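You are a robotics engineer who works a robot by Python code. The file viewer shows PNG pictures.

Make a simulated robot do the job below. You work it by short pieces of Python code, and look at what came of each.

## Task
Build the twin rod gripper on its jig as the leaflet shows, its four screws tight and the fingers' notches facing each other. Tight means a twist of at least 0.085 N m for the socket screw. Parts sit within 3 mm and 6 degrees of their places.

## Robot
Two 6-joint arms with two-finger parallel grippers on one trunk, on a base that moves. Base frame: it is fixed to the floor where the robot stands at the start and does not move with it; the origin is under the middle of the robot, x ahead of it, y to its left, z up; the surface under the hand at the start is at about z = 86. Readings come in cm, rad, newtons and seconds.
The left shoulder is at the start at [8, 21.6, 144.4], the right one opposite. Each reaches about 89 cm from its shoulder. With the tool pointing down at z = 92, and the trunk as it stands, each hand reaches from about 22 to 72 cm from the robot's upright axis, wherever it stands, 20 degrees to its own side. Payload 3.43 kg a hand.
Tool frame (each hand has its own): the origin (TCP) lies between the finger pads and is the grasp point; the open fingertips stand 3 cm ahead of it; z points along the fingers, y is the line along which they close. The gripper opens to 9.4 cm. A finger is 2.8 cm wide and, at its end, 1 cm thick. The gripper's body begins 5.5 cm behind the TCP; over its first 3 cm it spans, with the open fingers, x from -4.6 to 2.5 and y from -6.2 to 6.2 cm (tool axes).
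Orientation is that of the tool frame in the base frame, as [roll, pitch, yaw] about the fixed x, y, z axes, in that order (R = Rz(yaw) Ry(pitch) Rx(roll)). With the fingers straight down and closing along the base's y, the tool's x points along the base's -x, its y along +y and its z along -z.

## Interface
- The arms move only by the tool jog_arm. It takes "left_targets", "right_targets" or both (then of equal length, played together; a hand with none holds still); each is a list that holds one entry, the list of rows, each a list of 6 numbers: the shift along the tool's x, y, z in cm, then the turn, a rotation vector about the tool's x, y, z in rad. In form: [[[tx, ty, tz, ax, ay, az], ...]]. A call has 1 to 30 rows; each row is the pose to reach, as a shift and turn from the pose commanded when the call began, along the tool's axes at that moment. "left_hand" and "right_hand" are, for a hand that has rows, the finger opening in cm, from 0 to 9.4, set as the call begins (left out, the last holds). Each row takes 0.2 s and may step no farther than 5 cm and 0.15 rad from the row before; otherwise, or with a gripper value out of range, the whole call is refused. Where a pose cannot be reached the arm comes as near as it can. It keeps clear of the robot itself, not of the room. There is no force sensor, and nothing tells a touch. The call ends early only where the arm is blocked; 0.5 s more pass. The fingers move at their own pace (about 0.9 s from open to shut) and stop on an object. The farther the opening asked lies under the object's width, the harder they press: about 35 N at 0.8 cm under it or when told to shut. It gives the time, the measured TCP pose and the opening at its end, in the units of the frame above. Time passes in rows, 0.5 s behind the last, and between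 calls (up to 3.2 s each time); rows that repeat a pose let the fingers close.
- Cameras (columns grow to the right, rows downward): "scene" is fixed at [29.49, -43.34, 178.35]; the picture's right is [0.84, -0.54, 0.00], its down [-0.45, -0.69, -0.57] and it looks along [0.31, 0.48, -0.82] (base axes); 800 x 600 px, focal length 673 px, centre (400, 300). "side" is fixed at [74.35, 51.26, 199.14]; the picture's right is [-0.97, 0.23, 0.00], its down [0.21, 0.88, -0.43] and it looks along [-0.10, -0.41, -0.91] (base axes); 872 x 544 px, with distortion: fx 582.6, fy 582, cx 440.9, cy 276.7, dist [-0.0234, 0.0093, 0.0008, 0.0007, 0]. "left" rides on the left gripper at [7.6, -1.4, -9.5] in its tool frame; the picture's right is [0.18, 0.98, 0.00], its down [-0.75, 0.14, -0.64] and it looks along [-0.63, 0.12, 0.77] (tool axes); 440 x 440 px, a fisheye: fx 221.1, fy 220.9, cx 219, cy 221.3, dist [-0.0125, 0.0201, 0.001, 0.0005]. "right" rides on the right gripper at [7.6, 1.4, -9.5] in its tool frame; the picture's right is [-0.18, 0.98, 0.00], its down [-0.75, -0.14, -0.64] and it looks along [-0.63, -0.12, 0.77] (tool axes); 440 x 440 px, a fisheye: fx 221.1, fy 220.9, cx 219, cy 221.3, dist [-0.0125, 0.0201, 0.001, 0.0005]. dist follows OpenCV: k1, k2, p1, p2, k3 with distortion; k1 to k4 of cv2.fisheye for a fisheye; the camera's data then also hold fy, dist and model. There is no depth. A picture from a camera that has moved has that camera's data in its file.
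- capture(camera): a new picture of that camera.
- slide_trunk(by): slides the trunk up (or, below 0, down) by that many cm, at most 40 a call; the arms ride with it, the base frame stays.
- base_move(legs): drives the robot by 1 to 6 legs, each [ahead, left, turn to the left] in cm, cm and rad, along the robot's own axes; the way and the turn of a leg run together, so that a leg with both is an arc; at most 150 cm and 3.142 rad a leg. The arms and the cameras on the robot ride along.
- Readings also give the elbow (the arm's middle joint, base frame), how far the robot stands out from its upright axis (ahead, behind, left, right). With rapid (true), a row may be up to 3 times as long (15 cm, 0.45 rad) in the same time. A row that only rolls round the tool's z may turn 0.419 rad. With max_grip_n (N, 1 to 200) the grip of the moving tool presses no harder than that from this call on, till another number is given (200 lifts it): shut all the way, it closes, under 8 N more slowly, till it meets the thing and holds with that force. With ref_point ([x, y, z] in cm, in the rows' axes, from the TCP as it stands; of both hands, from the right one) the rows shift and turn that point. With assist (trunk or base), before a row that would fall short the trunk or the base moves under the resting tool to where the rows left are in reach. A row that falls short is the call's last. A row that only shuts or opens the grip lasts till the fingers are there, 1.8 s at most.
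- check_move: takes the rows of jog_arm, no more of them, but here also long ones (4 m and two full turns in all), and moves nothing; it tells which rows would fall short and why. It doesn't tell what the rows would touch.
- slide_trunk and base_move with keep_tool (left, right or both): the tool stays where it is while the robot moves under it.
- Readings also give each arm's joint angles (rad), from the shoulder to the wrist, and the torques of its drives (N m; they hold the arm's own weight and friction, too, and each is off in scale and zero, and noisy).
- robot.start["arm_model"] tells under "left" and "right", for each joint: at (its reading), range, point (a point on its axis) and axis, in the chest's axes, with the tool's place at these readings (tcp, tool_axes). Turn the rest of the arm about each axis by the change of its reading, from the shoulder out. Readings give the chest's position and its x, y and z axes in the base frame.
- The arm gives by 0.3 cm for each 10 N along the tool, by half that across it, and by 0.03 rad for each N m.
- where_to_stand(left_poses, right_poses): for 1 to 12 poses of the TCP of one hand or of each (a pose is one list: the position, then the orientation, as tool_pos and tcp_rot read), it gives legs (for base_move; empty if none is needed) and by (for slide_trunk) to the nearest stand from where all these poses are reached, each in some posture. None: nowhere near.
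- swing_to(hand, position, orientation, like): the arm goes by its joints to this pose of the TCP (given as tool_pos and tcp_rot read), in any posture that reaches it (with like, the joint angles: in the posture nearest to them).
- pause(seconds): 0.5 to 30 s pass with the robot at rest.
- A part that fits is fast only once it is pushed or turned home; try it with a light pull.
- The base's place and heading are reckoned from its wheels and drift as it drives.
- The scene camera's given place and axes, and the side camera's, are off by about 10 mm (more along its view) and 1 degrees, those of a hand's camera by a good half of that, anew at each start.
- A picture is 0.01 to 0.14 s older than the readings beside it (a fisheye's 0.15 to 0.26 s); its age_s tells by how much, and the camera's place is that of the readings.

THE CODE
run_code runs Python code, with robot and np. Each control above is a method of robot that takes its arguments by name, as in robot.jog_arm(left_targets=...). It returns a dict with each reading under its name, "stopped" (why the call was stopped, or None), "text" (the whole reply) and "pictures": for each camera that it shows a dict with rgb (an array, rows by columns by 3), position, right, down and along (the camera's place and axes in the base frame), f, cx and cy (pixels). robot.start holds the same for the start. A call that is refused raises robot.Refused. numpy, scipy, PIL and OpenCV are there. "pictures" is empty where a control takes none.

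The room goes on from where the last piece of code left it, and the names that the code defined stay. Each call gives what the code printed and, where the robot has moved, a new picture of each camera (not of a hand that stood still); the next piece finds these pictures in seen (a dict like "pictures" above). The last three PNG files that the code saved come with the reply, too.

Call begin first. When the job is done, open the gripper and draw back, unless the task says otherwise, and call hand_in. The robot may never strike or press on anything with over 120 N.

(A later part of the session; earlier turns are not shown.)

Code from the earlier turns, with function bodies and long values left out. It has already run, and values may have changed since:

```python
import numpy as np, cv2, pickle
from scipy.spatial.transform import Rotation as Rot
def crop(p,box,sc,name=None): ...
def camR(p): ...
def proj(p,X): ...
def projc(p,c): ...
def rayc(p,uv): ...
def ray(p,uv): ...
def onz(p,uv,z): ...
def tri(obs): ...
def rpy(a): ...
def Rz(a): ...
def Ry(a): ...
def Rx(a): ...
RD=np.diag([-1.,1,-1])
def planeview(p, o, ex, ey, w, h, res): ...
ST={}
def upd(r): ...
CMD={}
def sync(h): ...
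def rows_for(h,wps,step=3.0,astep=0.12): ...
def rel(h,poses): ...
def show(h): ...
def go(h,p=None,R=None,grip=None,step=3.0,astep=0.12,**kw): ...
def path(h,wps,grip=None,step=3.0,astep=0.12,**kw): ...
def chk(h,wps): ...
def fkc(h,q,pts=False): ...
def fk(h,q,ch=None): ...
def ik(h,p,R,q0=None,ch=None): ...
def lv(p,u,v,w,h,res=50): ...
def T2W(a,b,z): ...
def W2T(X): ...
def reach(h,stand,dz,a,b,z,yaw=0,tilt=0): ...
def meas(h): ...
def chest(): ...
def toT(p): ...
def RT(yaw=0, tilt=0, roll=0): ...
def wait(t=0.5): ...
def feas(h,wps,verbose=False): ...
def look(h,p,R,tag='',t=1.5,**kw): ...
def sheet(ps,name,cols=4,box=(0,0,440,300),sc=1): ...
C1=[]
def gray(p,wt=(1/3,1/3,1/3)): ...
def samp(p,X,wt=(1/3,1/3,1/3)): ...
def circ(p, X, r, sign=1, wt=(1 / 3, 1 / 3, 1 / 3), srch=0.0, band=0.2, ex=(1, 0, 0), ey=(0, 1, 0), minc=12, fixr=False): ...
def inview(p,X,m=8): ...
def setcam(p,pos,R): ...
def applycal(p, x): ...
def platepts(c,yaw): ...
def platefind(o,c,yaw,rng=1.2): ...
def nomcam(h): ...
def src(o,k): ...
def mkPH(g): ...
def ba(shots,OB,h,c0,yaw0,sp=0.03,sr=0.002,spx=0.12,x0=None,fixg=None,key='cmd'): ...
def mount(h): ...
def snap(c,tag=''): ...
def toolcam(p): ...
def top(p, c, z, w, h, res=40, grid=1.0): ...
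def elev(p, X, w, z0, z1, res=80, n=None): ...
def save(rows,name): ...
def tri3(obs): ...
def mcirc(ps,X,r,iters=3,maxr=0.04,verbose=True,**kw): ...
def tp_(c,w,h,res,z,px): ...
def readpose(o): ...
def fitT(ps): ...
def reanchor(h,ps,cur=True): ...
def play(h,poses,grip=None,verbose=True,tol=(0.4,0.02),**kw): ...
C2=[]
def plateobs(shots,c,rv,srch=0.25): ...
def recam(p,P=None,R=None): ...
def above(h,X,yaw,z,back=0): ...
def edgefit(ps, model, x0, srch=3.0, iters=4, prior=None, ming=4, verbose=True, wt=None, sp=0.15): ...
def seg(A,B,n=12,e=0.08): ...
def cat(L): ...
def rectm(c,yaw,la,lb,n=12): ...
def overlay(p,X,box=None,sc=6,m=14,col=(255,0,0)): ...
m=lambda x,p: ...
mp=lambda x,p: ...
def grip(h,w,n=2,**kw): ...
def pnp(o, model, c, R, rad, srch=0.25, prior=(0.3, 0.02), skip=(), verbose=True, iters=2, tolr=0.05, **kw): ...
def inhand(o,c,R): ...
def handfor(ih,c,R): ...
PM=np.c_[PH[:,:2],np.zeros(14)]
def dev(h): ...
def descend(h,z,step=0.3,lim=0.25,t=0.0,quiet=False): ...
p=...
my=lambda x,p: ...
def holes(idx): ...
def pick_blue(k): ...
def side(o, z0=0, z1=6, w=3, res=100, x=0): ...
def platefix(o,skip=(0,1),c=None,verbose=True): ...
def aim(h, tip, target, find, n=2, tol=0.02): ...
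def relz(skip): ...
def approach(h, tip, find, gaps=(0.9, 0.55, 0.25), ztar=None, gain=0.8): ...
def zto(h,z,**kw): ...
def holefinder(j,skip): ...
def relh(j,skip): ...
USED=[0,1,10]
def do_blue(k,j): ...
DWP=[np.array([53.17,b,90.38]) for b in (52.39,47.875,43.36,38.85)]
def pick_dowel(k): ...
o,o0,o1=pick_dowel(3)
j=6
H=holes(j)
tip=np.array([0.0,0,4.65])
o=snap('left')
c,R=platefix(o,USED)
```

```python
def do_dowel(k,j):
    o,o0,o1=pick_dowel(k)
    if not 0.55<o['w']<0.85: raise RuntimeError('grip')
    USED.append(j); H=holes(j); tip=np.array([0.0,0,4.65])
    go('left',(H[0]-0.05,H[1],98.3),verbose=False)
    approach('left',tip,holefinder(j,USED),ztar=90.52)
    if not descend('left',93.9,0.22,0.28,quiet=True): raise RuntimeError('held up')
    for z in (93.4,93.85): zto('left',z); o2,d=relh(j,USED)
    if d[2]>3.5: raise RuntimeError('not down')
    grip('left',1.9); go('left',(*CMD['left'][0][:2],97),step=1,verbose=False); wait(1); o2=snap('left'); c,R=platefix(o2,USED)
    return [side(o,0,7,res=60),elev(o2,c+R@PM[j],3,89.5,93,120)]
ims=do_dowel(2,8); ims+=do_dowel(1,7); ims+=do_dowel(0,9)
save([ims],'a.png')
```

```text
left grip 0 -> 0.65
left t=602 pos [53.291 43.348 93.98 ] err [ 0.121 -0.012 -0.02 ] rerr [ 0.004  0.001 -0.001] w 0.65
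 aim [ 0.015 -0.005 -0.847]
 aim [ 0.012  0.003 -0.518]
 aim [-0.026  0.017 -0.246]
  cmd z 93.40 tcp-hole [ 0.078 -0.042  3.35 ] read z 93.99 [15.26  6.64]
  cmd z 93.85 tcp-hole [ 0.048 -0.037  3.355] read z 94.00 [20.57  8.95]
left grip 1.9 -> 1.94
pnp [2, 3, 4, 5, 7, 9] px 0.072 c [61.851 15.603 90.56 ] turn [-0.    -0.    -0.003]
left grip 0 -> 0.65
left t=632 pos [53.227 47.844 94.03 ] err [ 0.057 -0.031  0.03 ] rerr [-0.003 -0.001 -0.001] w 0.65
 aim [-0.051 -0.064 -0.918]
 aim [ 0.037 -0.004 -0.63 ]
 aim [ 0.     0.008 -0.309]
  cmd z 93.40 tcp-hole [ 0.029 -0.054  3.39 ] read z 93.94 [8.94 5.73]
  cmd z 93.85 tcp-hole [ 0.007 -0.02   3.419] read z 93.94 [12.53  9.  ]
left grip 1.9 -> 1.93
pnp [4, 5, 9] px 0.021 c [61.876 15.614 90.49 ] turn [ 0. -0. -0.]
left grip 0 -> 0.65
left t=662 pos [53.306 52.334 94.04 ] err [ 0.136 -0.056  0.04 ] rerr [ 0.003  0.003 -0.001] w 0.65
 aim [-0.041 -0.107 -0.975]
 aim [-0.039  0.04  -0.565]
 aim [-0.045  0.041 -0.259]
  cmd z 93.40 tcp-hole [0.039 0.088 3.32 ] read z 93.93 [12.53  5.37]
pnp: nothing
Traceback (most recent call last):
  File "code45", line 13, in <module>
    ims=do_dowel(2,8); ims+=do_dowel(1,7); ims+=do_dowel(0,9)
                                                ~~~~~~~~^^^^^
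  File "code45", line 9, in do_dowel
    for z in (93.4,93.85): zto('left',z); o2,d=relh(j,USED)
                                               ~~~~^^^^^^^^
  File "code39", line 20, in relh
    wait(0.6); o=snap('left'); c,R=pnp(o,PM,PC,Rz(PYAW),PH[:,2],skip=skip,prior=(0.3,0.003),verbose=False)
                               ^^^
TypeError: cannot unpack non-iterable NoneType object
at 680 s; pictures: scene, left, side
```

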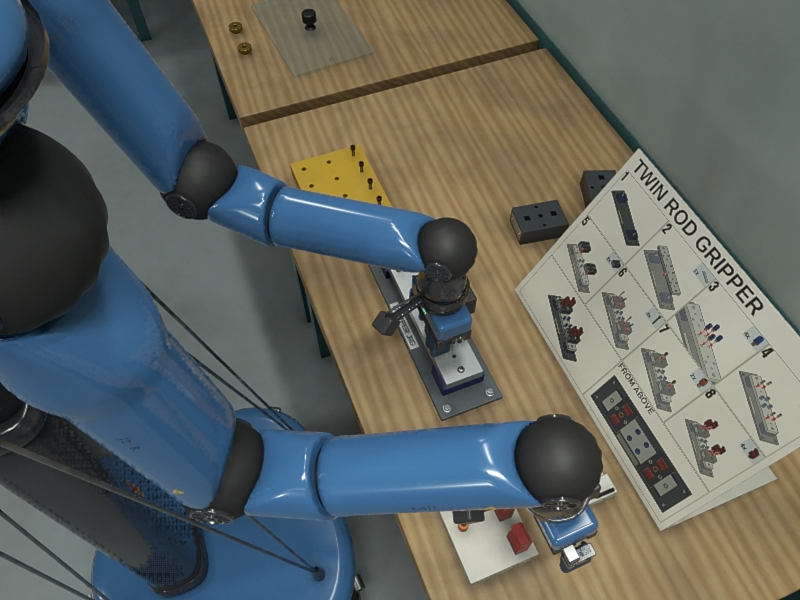

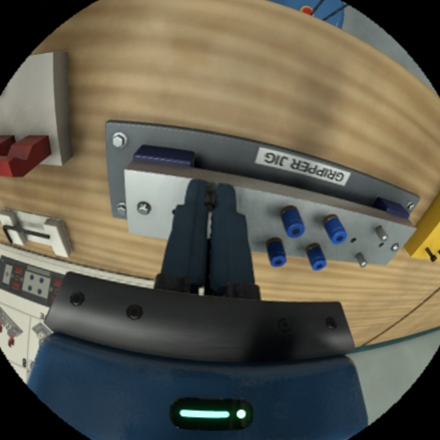

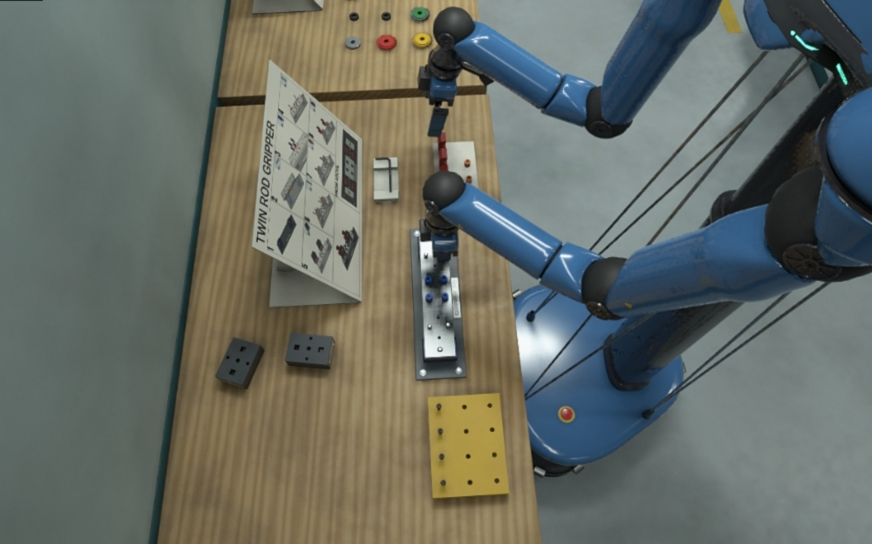

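```python
grip('left',1.9); go('left',(*CMD['left'][0][:2],97),step=1,verbose=False)
a=look('left',np.array((60,8,98.)),RT(-15,25),grip=9.4); b=look('left',np.array((60,23,98.)),RT(-10,25))
save([[elev(a,holes(j),3,89.5,93,110) for j in (8,9)]+[elev(b,holes(j),3,89.5,93,110) for j in (6,7)],[elev(b,holes(j),3,89.5,93.5,110) for j in (10,11)]+[elev(a,holes(j),3,89.5,93.5,110) for j in (12,13)]],'a.png')
# look at the two bodies
B=[look('left',np.array(p,float),R,'blk') for p,R in [((76,30,100),RT(0,10)),((84,28,98),RT(0,15)),((90,30,99),RT(0,30))]]
sheet([b for b in B if b],'b.png',3,(0,0,440,300),1.2)
```

```text
left grip 1.9 -> 1.94
at 698 s; pictures: scene, left, side, a.png, b.png
```

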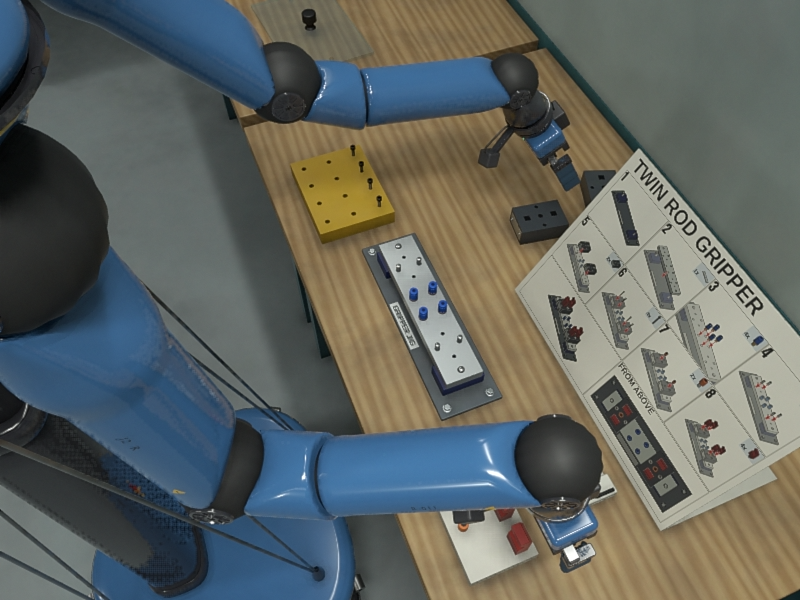

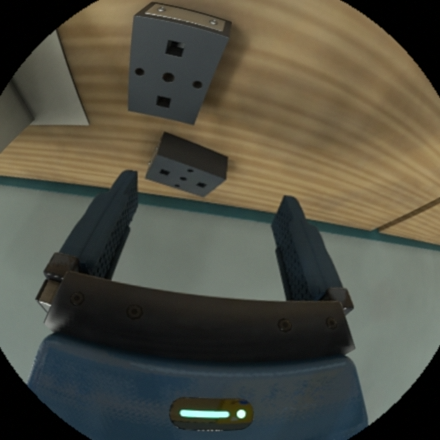

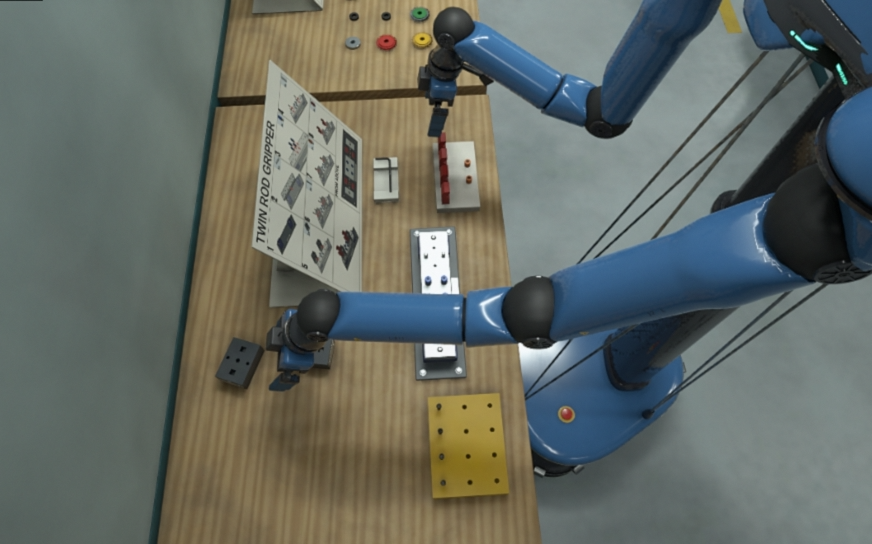

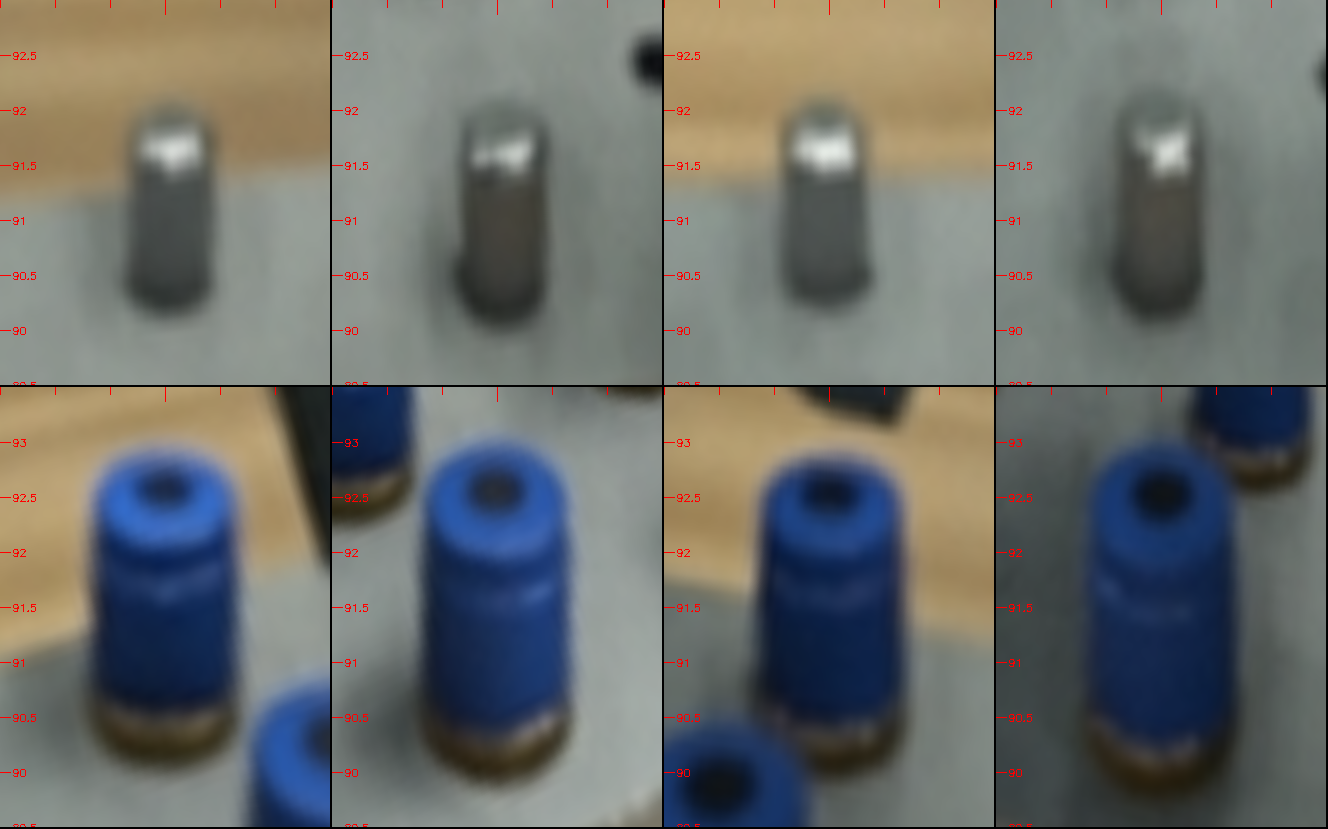

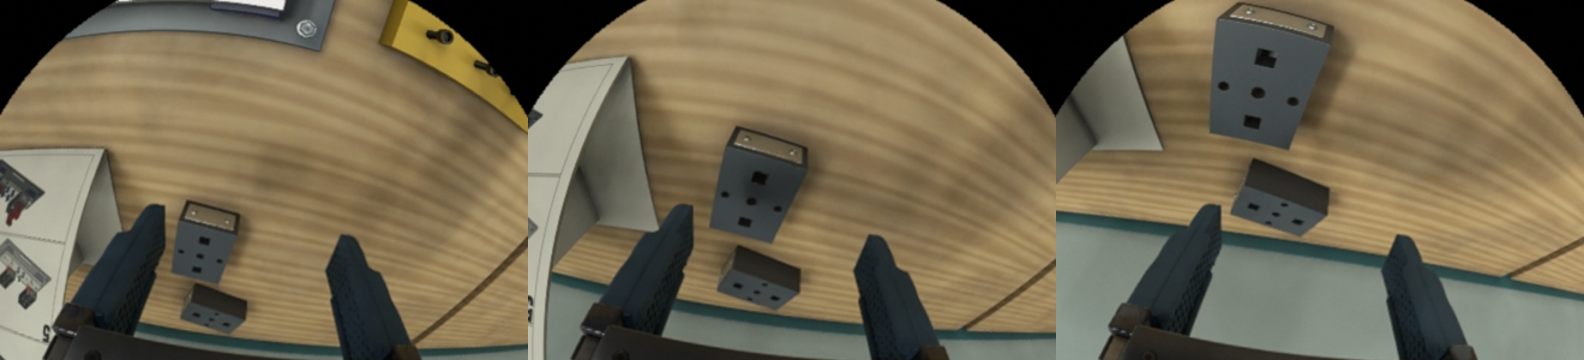

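```python
def blockm(x,p,la=None,lb=None):
    c=x[:3]; yw=x[3]; R=Rz(yw); L=[rectm(c,yw,x[4],x[5],12)]
    return cat(L)
ps=B+[C2[3],C2[4],C2[8]]
save([[top(p,(88.7,24.7),89,10,12,36) for p in ps[:3]],[top(p,(88.7,24.7),89,10,12,36) for p in ps[3:]]],'a.png')
save([[top(p,(101.7,26.5),89,14,14,30) for p in (B[2],C1[4],C1[10])],[crop(C1[4],(0,170,70,250),5),crop(C1[10],(330,210,410,290),5),crop(snap('side'),(205,325,285,400),6)]],'b.png')
c0,C0=chest()
for dz in (-20,-24,-28):
    ch=(c0+[0,0,dz],C0)
    print(dz,ik('left',np.array([88.7,24.7,90.0]),RT(-4),[0,1,0,.5,0,-1.5,0],ch),[ik('left',np.array([100.7,27,89.5]),RT(-20,t),[0,1,0,.5,0,-1,0],ch)[1].__round__(2) for t in (25,30,35,40)])
```

```text
-20 (array([-0.188,  1.084,  0.   ,  0.415,  0.   , -1.499,  0.115]), 1.0721123526371468e-13) [2.69, 1.77, 0.92, 0.16]
-24 (array([-0.188,  1.045,  0.   ,  0.621,  0.   , -1.666,  0.115]), 9.503985261439075e-14) [1.73, 0.76, 0.0, 0.0]
-28 (array([-0.188,  1.054,  0.   ,  0.727,  0.   , -1.781,  0.115]), 2.74400771564874e-12) [0.99, 0.0, 0.0, 0.0]
at 698 s; pictures: a.png, b.png
```

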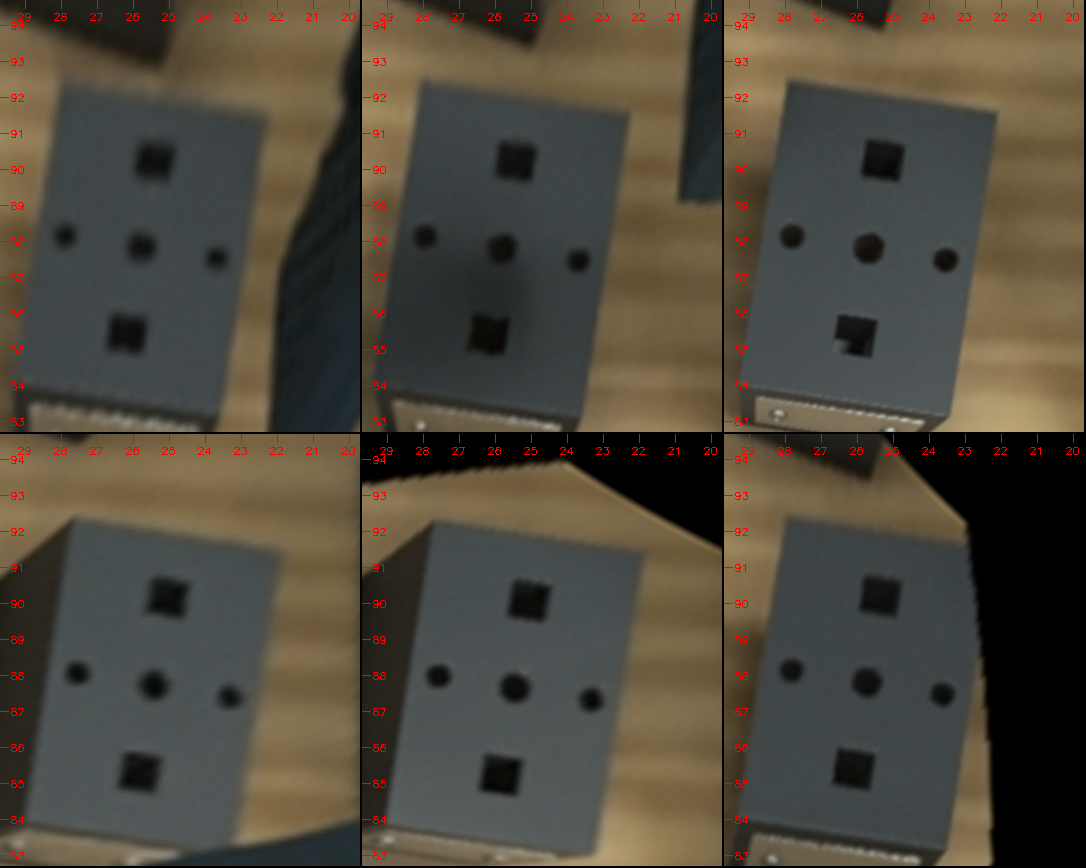

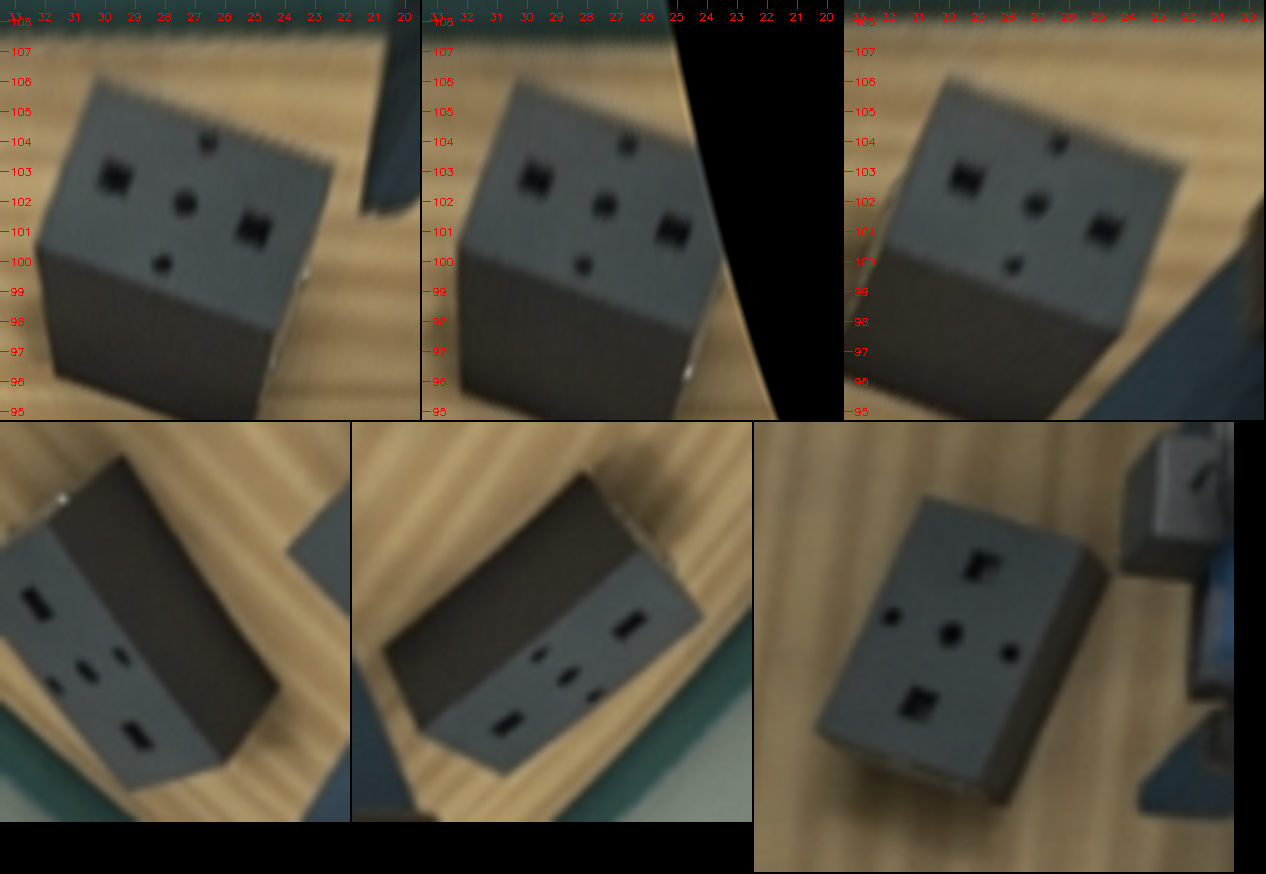

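```python
lib15=r'''
def circm(c,r,n=16,R=np.eye(3)):
    an=np.linspace(0,2*np.pi,n,endpoint=False)
    return np.array(c)+r*np.c_[np.cos(an),np.sin(an),0*an]@R.T, np.c_[-np.sin(an),np.cos(an),0*an]@R.T
def blockparts(g,outline=True):
    la,lb,sa,sw,hb,hr,cr=g; L=[]
    if outline: L.append(rectm((0,0,0),0,la,lb,14))
    for s_ in(1,-1): L+= [rectm((s_*sa,0,0),0,sw,sw,4),circm((0,s_*hb,0),hr,12)]
    L.append(circm((0,0,0),cr,14)); return cat(L)
def place(m,c,R): return (np.array(c)+m[0]@R.T,)+tuple(k@R.T for k in m[1:])
'''
open('lib15.py','w').write(lib15); exec(lib15)
mb=lambda x,p: place(blockparts(x[4:]),x[:3],Rz(x[3]))
xb=edgefit(B[1:]+[C2[4],C2[8]],mb,[87.8,25.7,89,-0.15,8.5,5.8,2.4,1.1,2.1,0.33,0.42],srch=3)
GB=xb[4:].copy()
mb2=lambda x,p: place(blockparts(GB),x[:3],Rz(x[3]))
xb1=edgefit(B[1:],mb2,xb[:4],prior=[1,1,.03,1])
xb2=edgefit(B[1:]+[C1[4],C1[10]],mb2,[101.85,27.35,89,np.radians(70)],prior=[1,1,.03,1])
save([[overlay(p,mb2(xb1,p)[0],sc=5) for p in B[1:]]+[overlay(B[2],mb2(xb2,p)[0],sc=5)]],'a.png')
```

```text
fit [87.488 25.842 89.38  -0.158  8.478  5.795  2.378  1.011  2.096  0.302  0.39 ] n 472 mad 0.254 in 0.72
fit [87.446 25.831 89.424 -0.157] n 242 mad 0.345 in 0.6
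fit [101.454  27.408  89.239   1.216] n 484 mad 0.219 in 0.84
at 698 s; pictures: a.png
```

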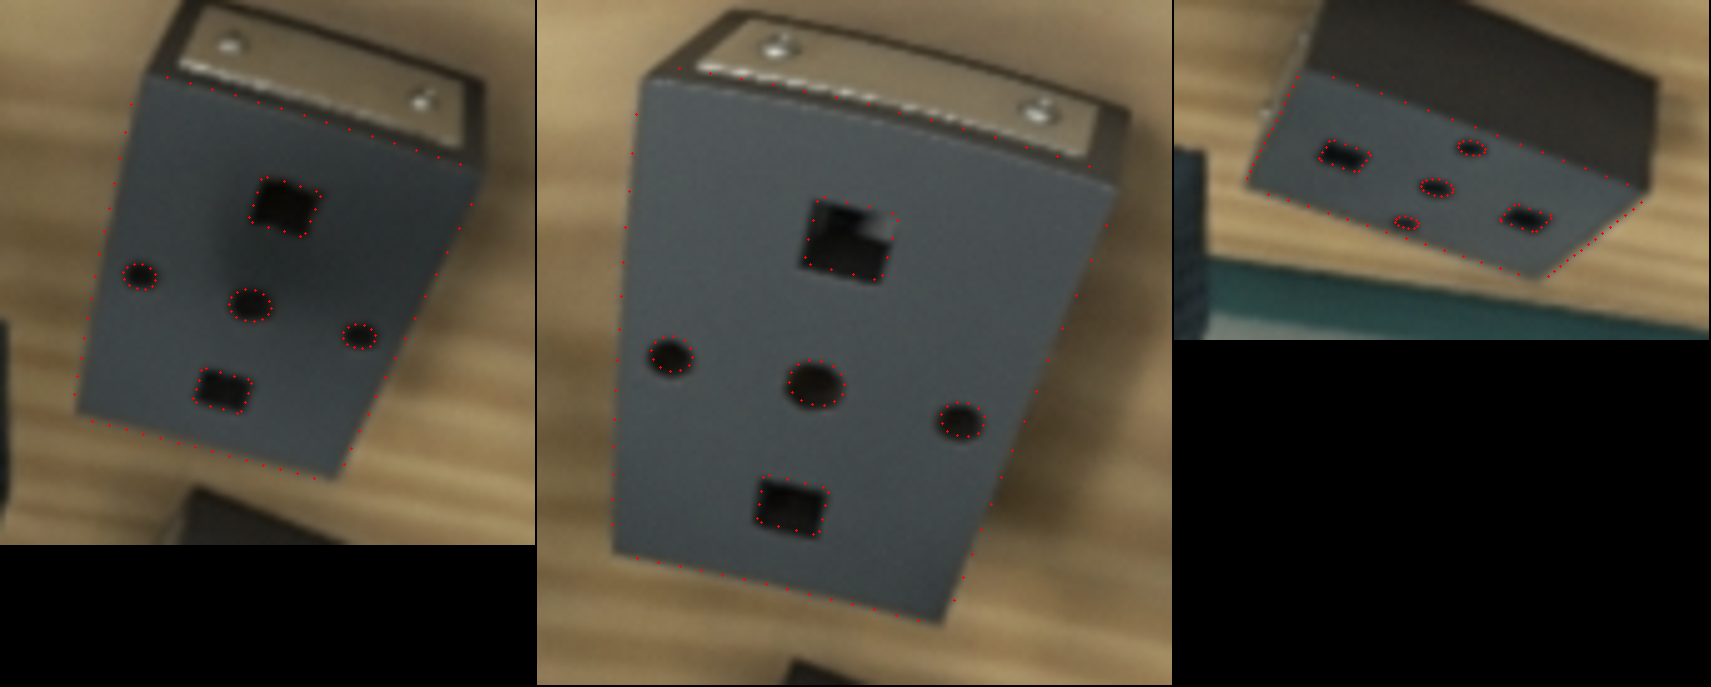

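```python
wp=[((64,-24,110),RT(0,35)),((70,-25,130),RT(0,70))]
print(feas('right',[(np.array(p,float),R) for p,R in wp],True)); chk('right',wp)
path('right',[(np.array(p,float),R) for p,R in wp])
go('left',(89,29,101),RT(0,30))
c0,C0=chest()
for dz in (-10,-20,-26): print(ik('left',CMD['left'][0],CMD['left'][1],None,(c0+[0,0,dz],C0)))
print(ST['r']['right_elbow'],ST['r']['left_elbow'])
```

```text
feas 0.0 [ 0.624  0.144  0.     2.309  0.595 -1.348 -0.389]
True
every row is in reach
right t=700 pos [ 69.985 -24.969 130.1  ] err [-0.015  0.031  0.1  ] rerr [-0.001  0.002 -0.003] w 9.42
left t=701 pos [ 88.925  28.96  100.97 ] err [-0.075 -0.04  -0.03 ] rerr [0.002 0.001 0.001] w 9.44
(array([-0.143,  0.592,  0.   ,  1.297, -0.071, -1.371,  0.135]), 2.0158528600180696e-13)
(array([-0.143,  0.689,  0.   ,  1.452, -0.069, -1.623,  0.118]), 5.538682418993067e-14)
(array([-0.143,  0.776,  0.   ,  1.498, -0.07 , -1.755,  0.108]), 3.317772702190712e-14)
[29.65, -16.81, 115.13] [52.26, 24.89, 122.06]
at 701 s; pictures: scene, right, left, side
```

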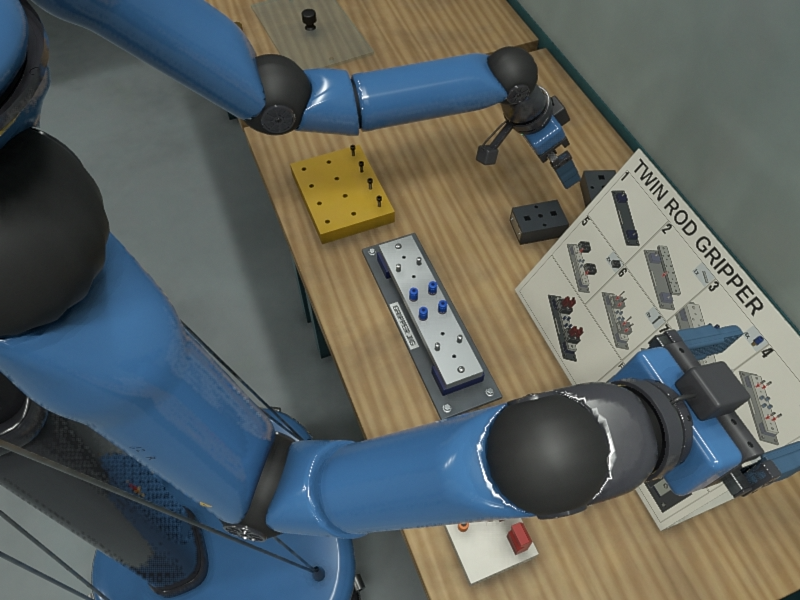

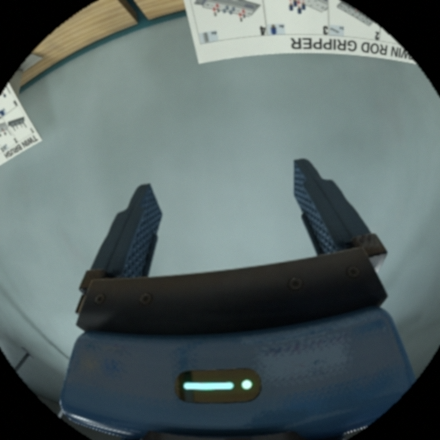

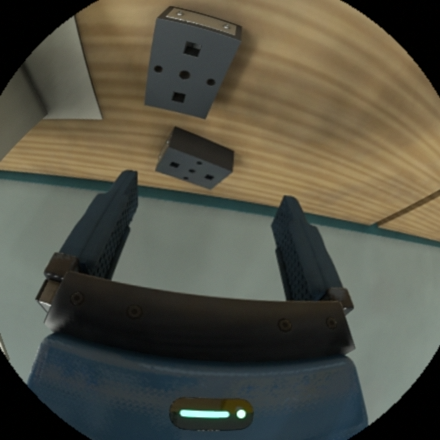

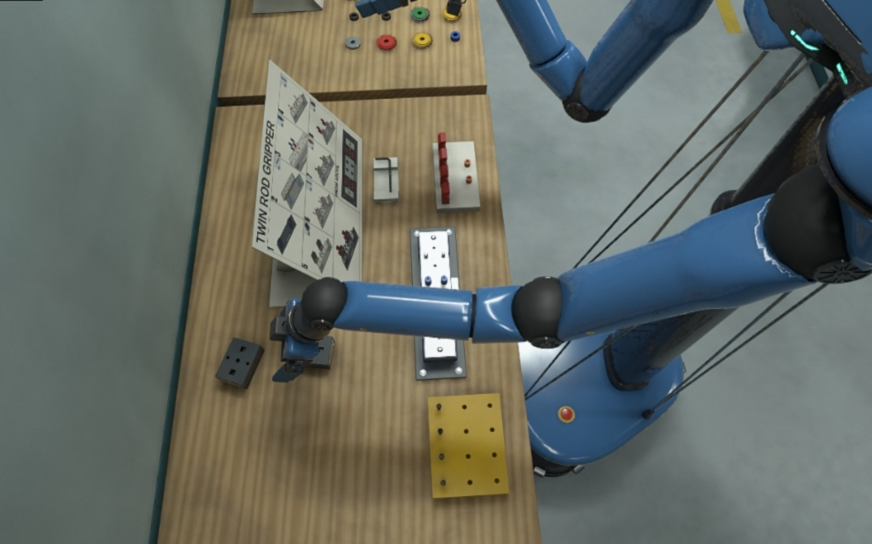

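```python
def elbow(h,p,R,dz,q0=(0,0.9,0,.7,0,-1.5,0)):
    ch=(c0+[0,0,dz],C0); q,e=ik(h,np.array(p,float),R,q0,ch); P=fkc(h,q,True)[2]; W=ch[0]+P@ch[1].T
    return 'e %.2f q %s elbow %s wrist %s'%(e,q[[1,3,5]],W[3].round(1),W[5].round(1))
for dz in (-14,-17,-20):
    for p,R in [((87.5,25.8,90),RT(-9)),((87.5,25.8,96),RT(-9)),((89,29,101),RT(0,30)),((80,28,98),RT(0,0))]: print(dz,p,elbow('left',p,R,dz))
for dz in (-20,-22,-24):
    for p,R in [((100,27.9,89.6),RT(-20,40)),((100,27.9,94),RT(-20,40)),((96,29,97),RT(-20,40))]: print(dz,p,elbow('left',p,R,dz))
```

```text
-14 (87.5, 25.8, 90) e 0.28 q [ 1.083  0.218 -1.292] elbow [ 57.9  30.9 122.6] wrist [ 87.1  25.9 110.6]
-14 (87.5, 25.8, 96) e 0.00 q [ 0.963  0.656 -1.62 ] elbow [ 56.1  31.2 118.6] wrist [ 87.5  25.8 116.5]
-14 (89, 29, 101) e 0.00 q [ 0.623  1.372 -1.477] elbow [ 48.6  33.2 109. ] wrist [ 78.8  29.  118.8]
-14 (80, 28, 98) e 0.00 q [ 0.662  1.294 -1.956] elbow [ 49.6  32.7 110. ] wrist [ 80.   28.  118.5]
-17 (87.5, 25.8, 90) e 0.00 q [ 0.993  0.5   -1.494] elbow [ 56.6  31.1 116.6] wrist [ 87.5  25.8 110.5]
-17 (87.5, 25.8, 96) e 0.00 q [ 0.96   0.756 -1.717] elbow [ 56.   31.2 115.5] wrist [ 87.5  25.8 116.5]
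-17 (89, 29, 101) e 0.00 q [ 0.654  1.416 -1.551] elbow [ 49.4  33.1 106.8] wrist [ 78.8  29.  118.8]
-17 (80, 28, 98) e 0.57 q [ 0.686  1.337 -2.007] elbow [ 50.2  32.6 107.6] wrist [ 80.   28.  118.2]
-20 (87.5, 25.8, 90) e 0.00 q [ 0.963  0.656 -1.62 ] elbow [ 56.1  31.2 112.6] wrist [ 87.5  25.8 110.5]
-20 (87.5, 25.8, 96) e 0.00 q [ 0.971  0.829 -1.8  ] elbow [ 56.2  31.2 112.9] wrist [ 87.5  25.8 116.5]
-20 (89, 29, 101) e 0.00 q [ 0.689  1.452 -1.623] elbow [ 50.3  33.  104.7] wrist [ 78.8  29.  118.8]
-20 (80, 28, 98) e 2.25 q [ 0.705  1.37  -2.007] elbow [ 50.7  32.6 105.1] wrist [ 79.9  28.  117.2]
-20 (100, 27.9, 89.6) e 0.00 q [ 0.975  0.467 -0.781] elbow [ 56.7  34.5 113. ] wrist [ 87.6  32.4 105.3]
-20 (100, 27.9, 94) e 0.00 q [ 0.925  0.706 -0.965] elbow [ 55.8  34.5 111.5] wrist [ 87.6  32.4 109.7]
-20 (96, 29, 97) e 0.00 q [ 0.76   1.118 -1.21 ] elbow [ 52.3  35.2 106.6] wrist [ 83.6  33.5 112.7]
-22 (100, 27.9, 89.6) e 0.00 q [ 0.941  0.6   -0.877] elbow [ 56.1  34.5 109.9] wrist [ 87.6  32.4 105.3]
-22 (100, 27.9, 94) e 0.00 q [ 0.923  0.774 -1.029] elbow [ 55.7  34.5 109.4] wrist [ 87.6  32.4 109.7]
-22 (96, 29, 97) e 0.00 q [ 0.775  1.154 -1.26 ] elbow [ 52.6  35.1 105. ] wrist [ 83.6  33.5 112.7]
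-24 (100, 27.9, 89.6) e 0.00 q [ 0.927  0.691 -0.952] elbow [ 55.8  34.5 107.5] wrist [ 87.6  32.4 105.3]
-24 (100, 27.9, 94) e 0.00 q [ 0.927  0.828 -1.086] elbow [ 55.8  34.5 107.5] wrist [ 87.6  32.4 109.7]
-24 (96, 29, 97) e 0.00 q [ 0.793  1.185 -1.307] elbow [ 53.   35.1 103.5] wrist [ 83.6  33.5 112.7]
at 701 s; pictures: none, as the robot has not moved
```

```python
def trunk(by,keep=None):
    z0=chest()[0][2]
    r=upd(robot.slide_trunk(by=by,**({'keep_tool':keep} if keep else {})))
    odd=[l for l in r['text'].split('\n') if not l.startswith(('time_s','left_','right_','robot x','stands out','chest ','left joints allow','right joints allow'))]
    print(r['stopped'],odd); wait(2.5); print('chest',chest()[0],chest()[0][2]-z0)
    for h in('left','right'):
        if keep not in(h,'both'): CMD[h]=(CMD[h][0]+[0,0,by],CMD[h][1])
        show(h)
trunk(-20,'left')
```

```text
None ['trunk travel left (down, up): [-63.4, 20.6]']
chest [ 16.866  15.095 130.23 ] -20.02000000000001
left t=707 pos [ 89.111  28.942 101.02 ] err [ 0.111 -0.058  0.02 ] rerr [0.002 0.001 0.001] w 9.44
right t=707 pos [ 69.977 -25.042 110.04 ] err [-0.023 -0.042  0.04 ] rerr [ 0.     0.002 -0.   ] w 9.42
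at 707 s; pictures: scene, right, side
```

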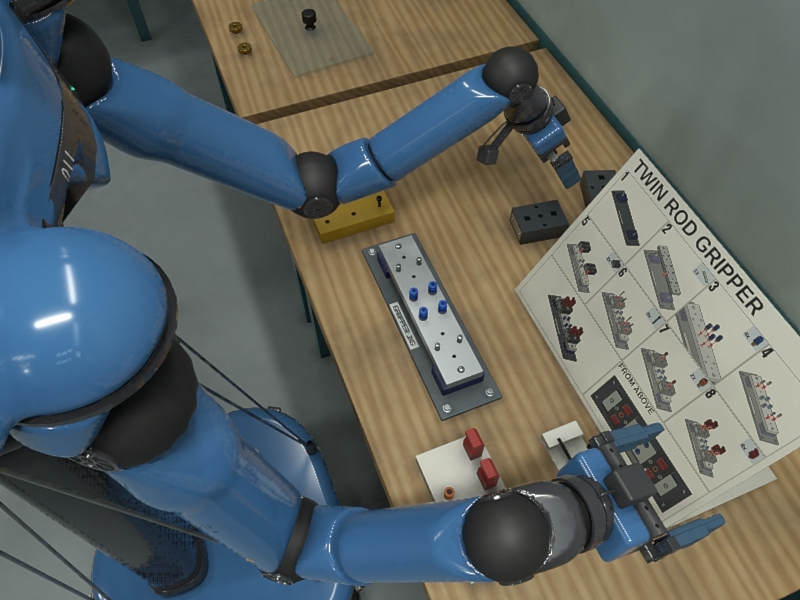

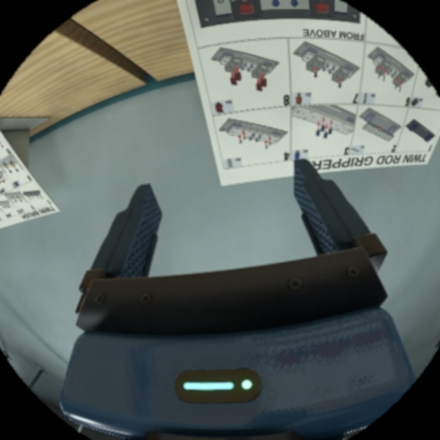

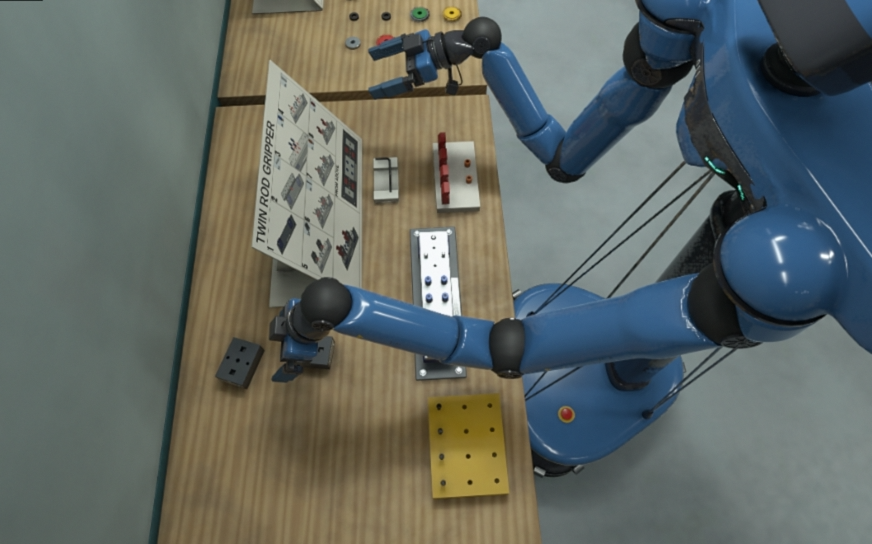

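```python
B2=[look('left',np.array(p,float),R,'blk') for p,R in [((89,26,97),RT(-9,0)),((89,29,95),RT(-9,3)),((86,25.8,95),RT(-9,0)),((87.5,25.8,94),RT(-9,0))]]
for o in B2: print(readpose(o)[0]-o['cp'])
def blockholes(g):
    la,lb,sa,sw,hb,hr,cr=g; L=[]
    for s_ in(1,-1):
        for c,m in (((s_*sa,0,0),rectm((s_*sa,0,0),0,sw,sw,4)),((0,s_*hb,0),circm((0,s_*hb,0),hr,12))): L.append(m+(m[0]-c,))
    m=circm((0,0,0),cr,14); L.append(m+(m[0],)); return cat(L)
GW=(1/3,1/3,1/3)
mh=lambda x,p: place(blockholes(np.r_[8.5,5.8,x[4],x[5],2.1,x[6],x[7]]),x[:3],Rz(x[3]))
x=edgefit(B2,mh,[87.6,25.8,89.2,-0.157,2.4,1.05,0.32,0.4],wt=GW,ming=2)
GB=np.array([8.5,5.8,x[4],x[5],2.1,x[6],x[7]]); xb1=x[:4].copy()
for p in B2: edgefit([p],lambda x,p: place(blockholes(GB),x[:3],Rz(x[3])),xb1,wt=GW,ming=2,prior=[1,1,.02,1])
save([[overlay(p,place(blockparts(GB),xb1[:3],Rz(xb1[3]))[0],sc=4) for p in B2[:3]],[elev(B2[2],xb1[:3]+Rz(xb1[3])@[-4.25,0,0],8,85,90,90,n=Rz(xb1[3])[:,0]),elev(B[1],xb1[:3]+Rz(xb1[3])@[-4.25,0,0],8,85,90,90,n=Rz(xb1[3])[:,0])]],'a.png')
```

```text
[ 0.078  0.007 -0.143]
[ 0.019  0.066 -0.114]
[ 0.017  0.123 -0.071]
[-0.01   0.021 -0.035]
fit [87.545 25.76  89.408 -0.153  2.392  1.036  0.312  0.409] n 275 mad 0.347 in 0.68
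fit [87.489 25.784 89.467 -0.157] n 69 mad 0.172 in 0.9
fit [87.542 25.772 89.404 -0.153] n 68 mad 0.126 in 0.96
fit [87.536 25.683 89.424 -0.157] n 70 mad 0.137 in 0.83
fit [87.581 25.726 89.428 -0.155] n 69 mad 0.222 in 0.78
at 718 s; pictures: scene, left, side, a.png
```

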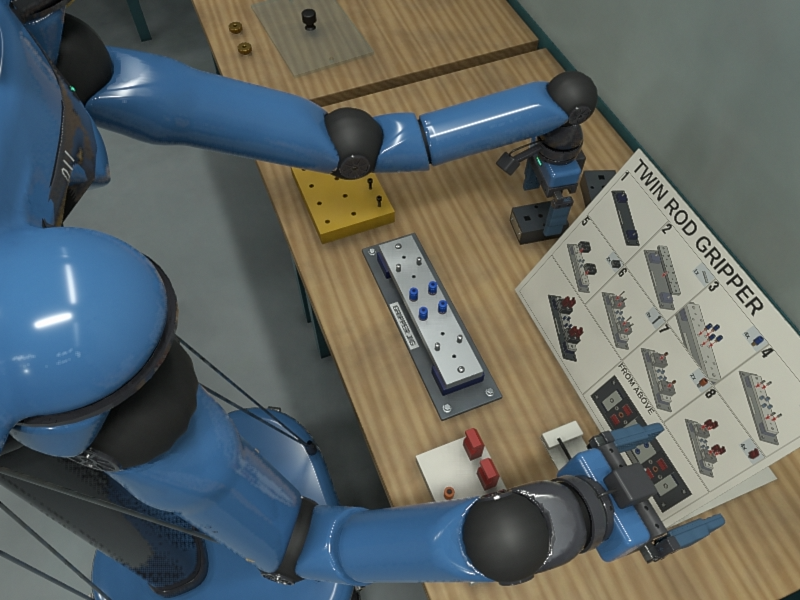

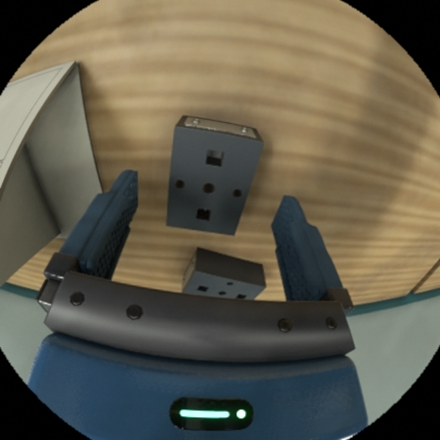

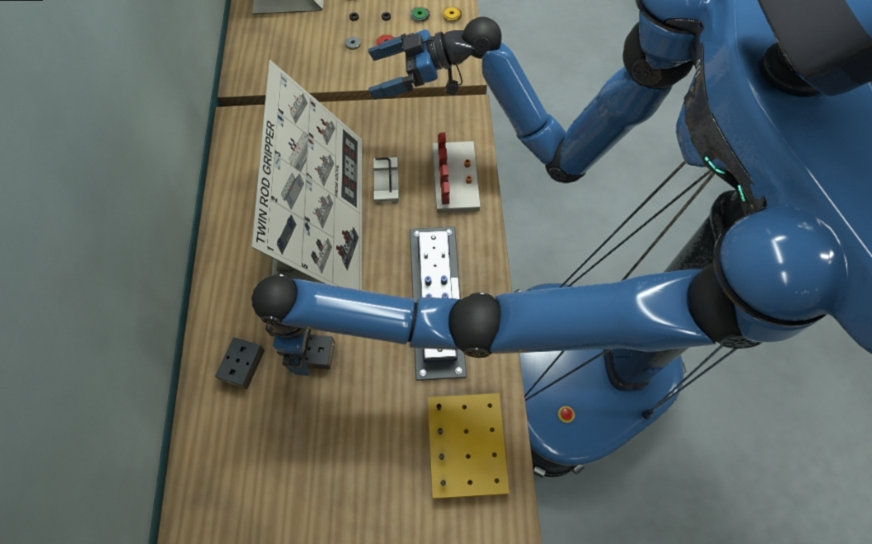

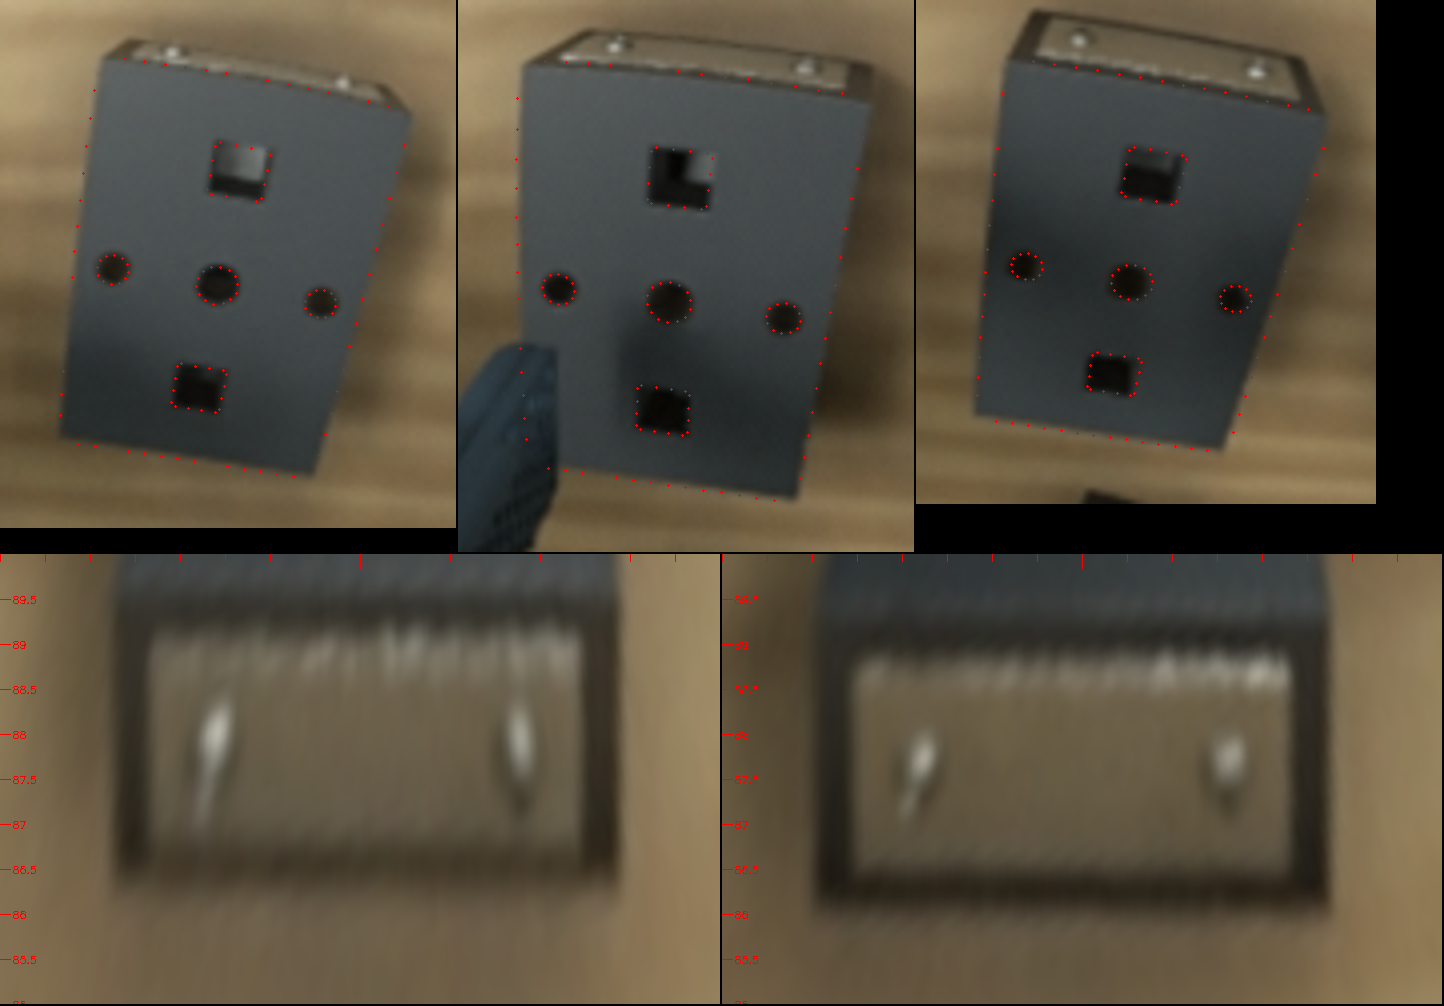

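```python
GB[:2]=8.4,5.6
Rg=RT(np.degrees(-0.155))
go('left',(87.55,25.73,93.5),Rg,grip=7.2,verbose=False)
go('left',(87.55,25.73,90.25),step=0.8); wait(1)
grip('left',0)
go('left',(87.55,25.73,91.5),step=0.4); go('left',(87.55,25.73,96),step=1.5); wait(1.5)
def block_inhand(o,x0=(0,0,0.85),R0=None,srch=3):
    q=toolcam(o); R0=RD.T if R0 is None else R0
    m=lambda x,p: place(blockholes(GB),x[:3],Rot.from_rotvec(x[3:]).as_matrix()@R0)
    x=edgefit([q],m,[*x0,0,0,0],wt=GW,ming=1.5,prior=[.3,.1,.1,.005,.02,.01],srch=srch)
    R=Rot.from_rotvec(x[3:]).as_matrix()@R0
    return (x[:3],R),overlay(q,place(blockparts(GB),x[:3],R)[0],sc=5)
o=snap('left'); IH,im=block_inhand(o); save([[im]],'a.png')
```

```text
left t=720 pos [87.557 25.808 90.28 ] err [0.007 0.078 0.03 ] rerr [-0.003  0.002 -0.003] w 7.19
left grip 0 -> 5.78
left t=724 pos [87.66  25.795 91.5  ] err [0.11  0.065 0.   ] rerr [-0.     0.003 -0.002] w 5.78
left t=725 pos [87.741 25.799 96.06 ] err [0.191 0.069 0.06 ] rerr [-0.     0.003 -0.002] w 5.78
fit [ 0.087 -0.006  0.757  0.003  0.001  0.   ] n 70 mad 0.223 in 0.86
at 727 s; pictures: scene, left, side, a.png
```

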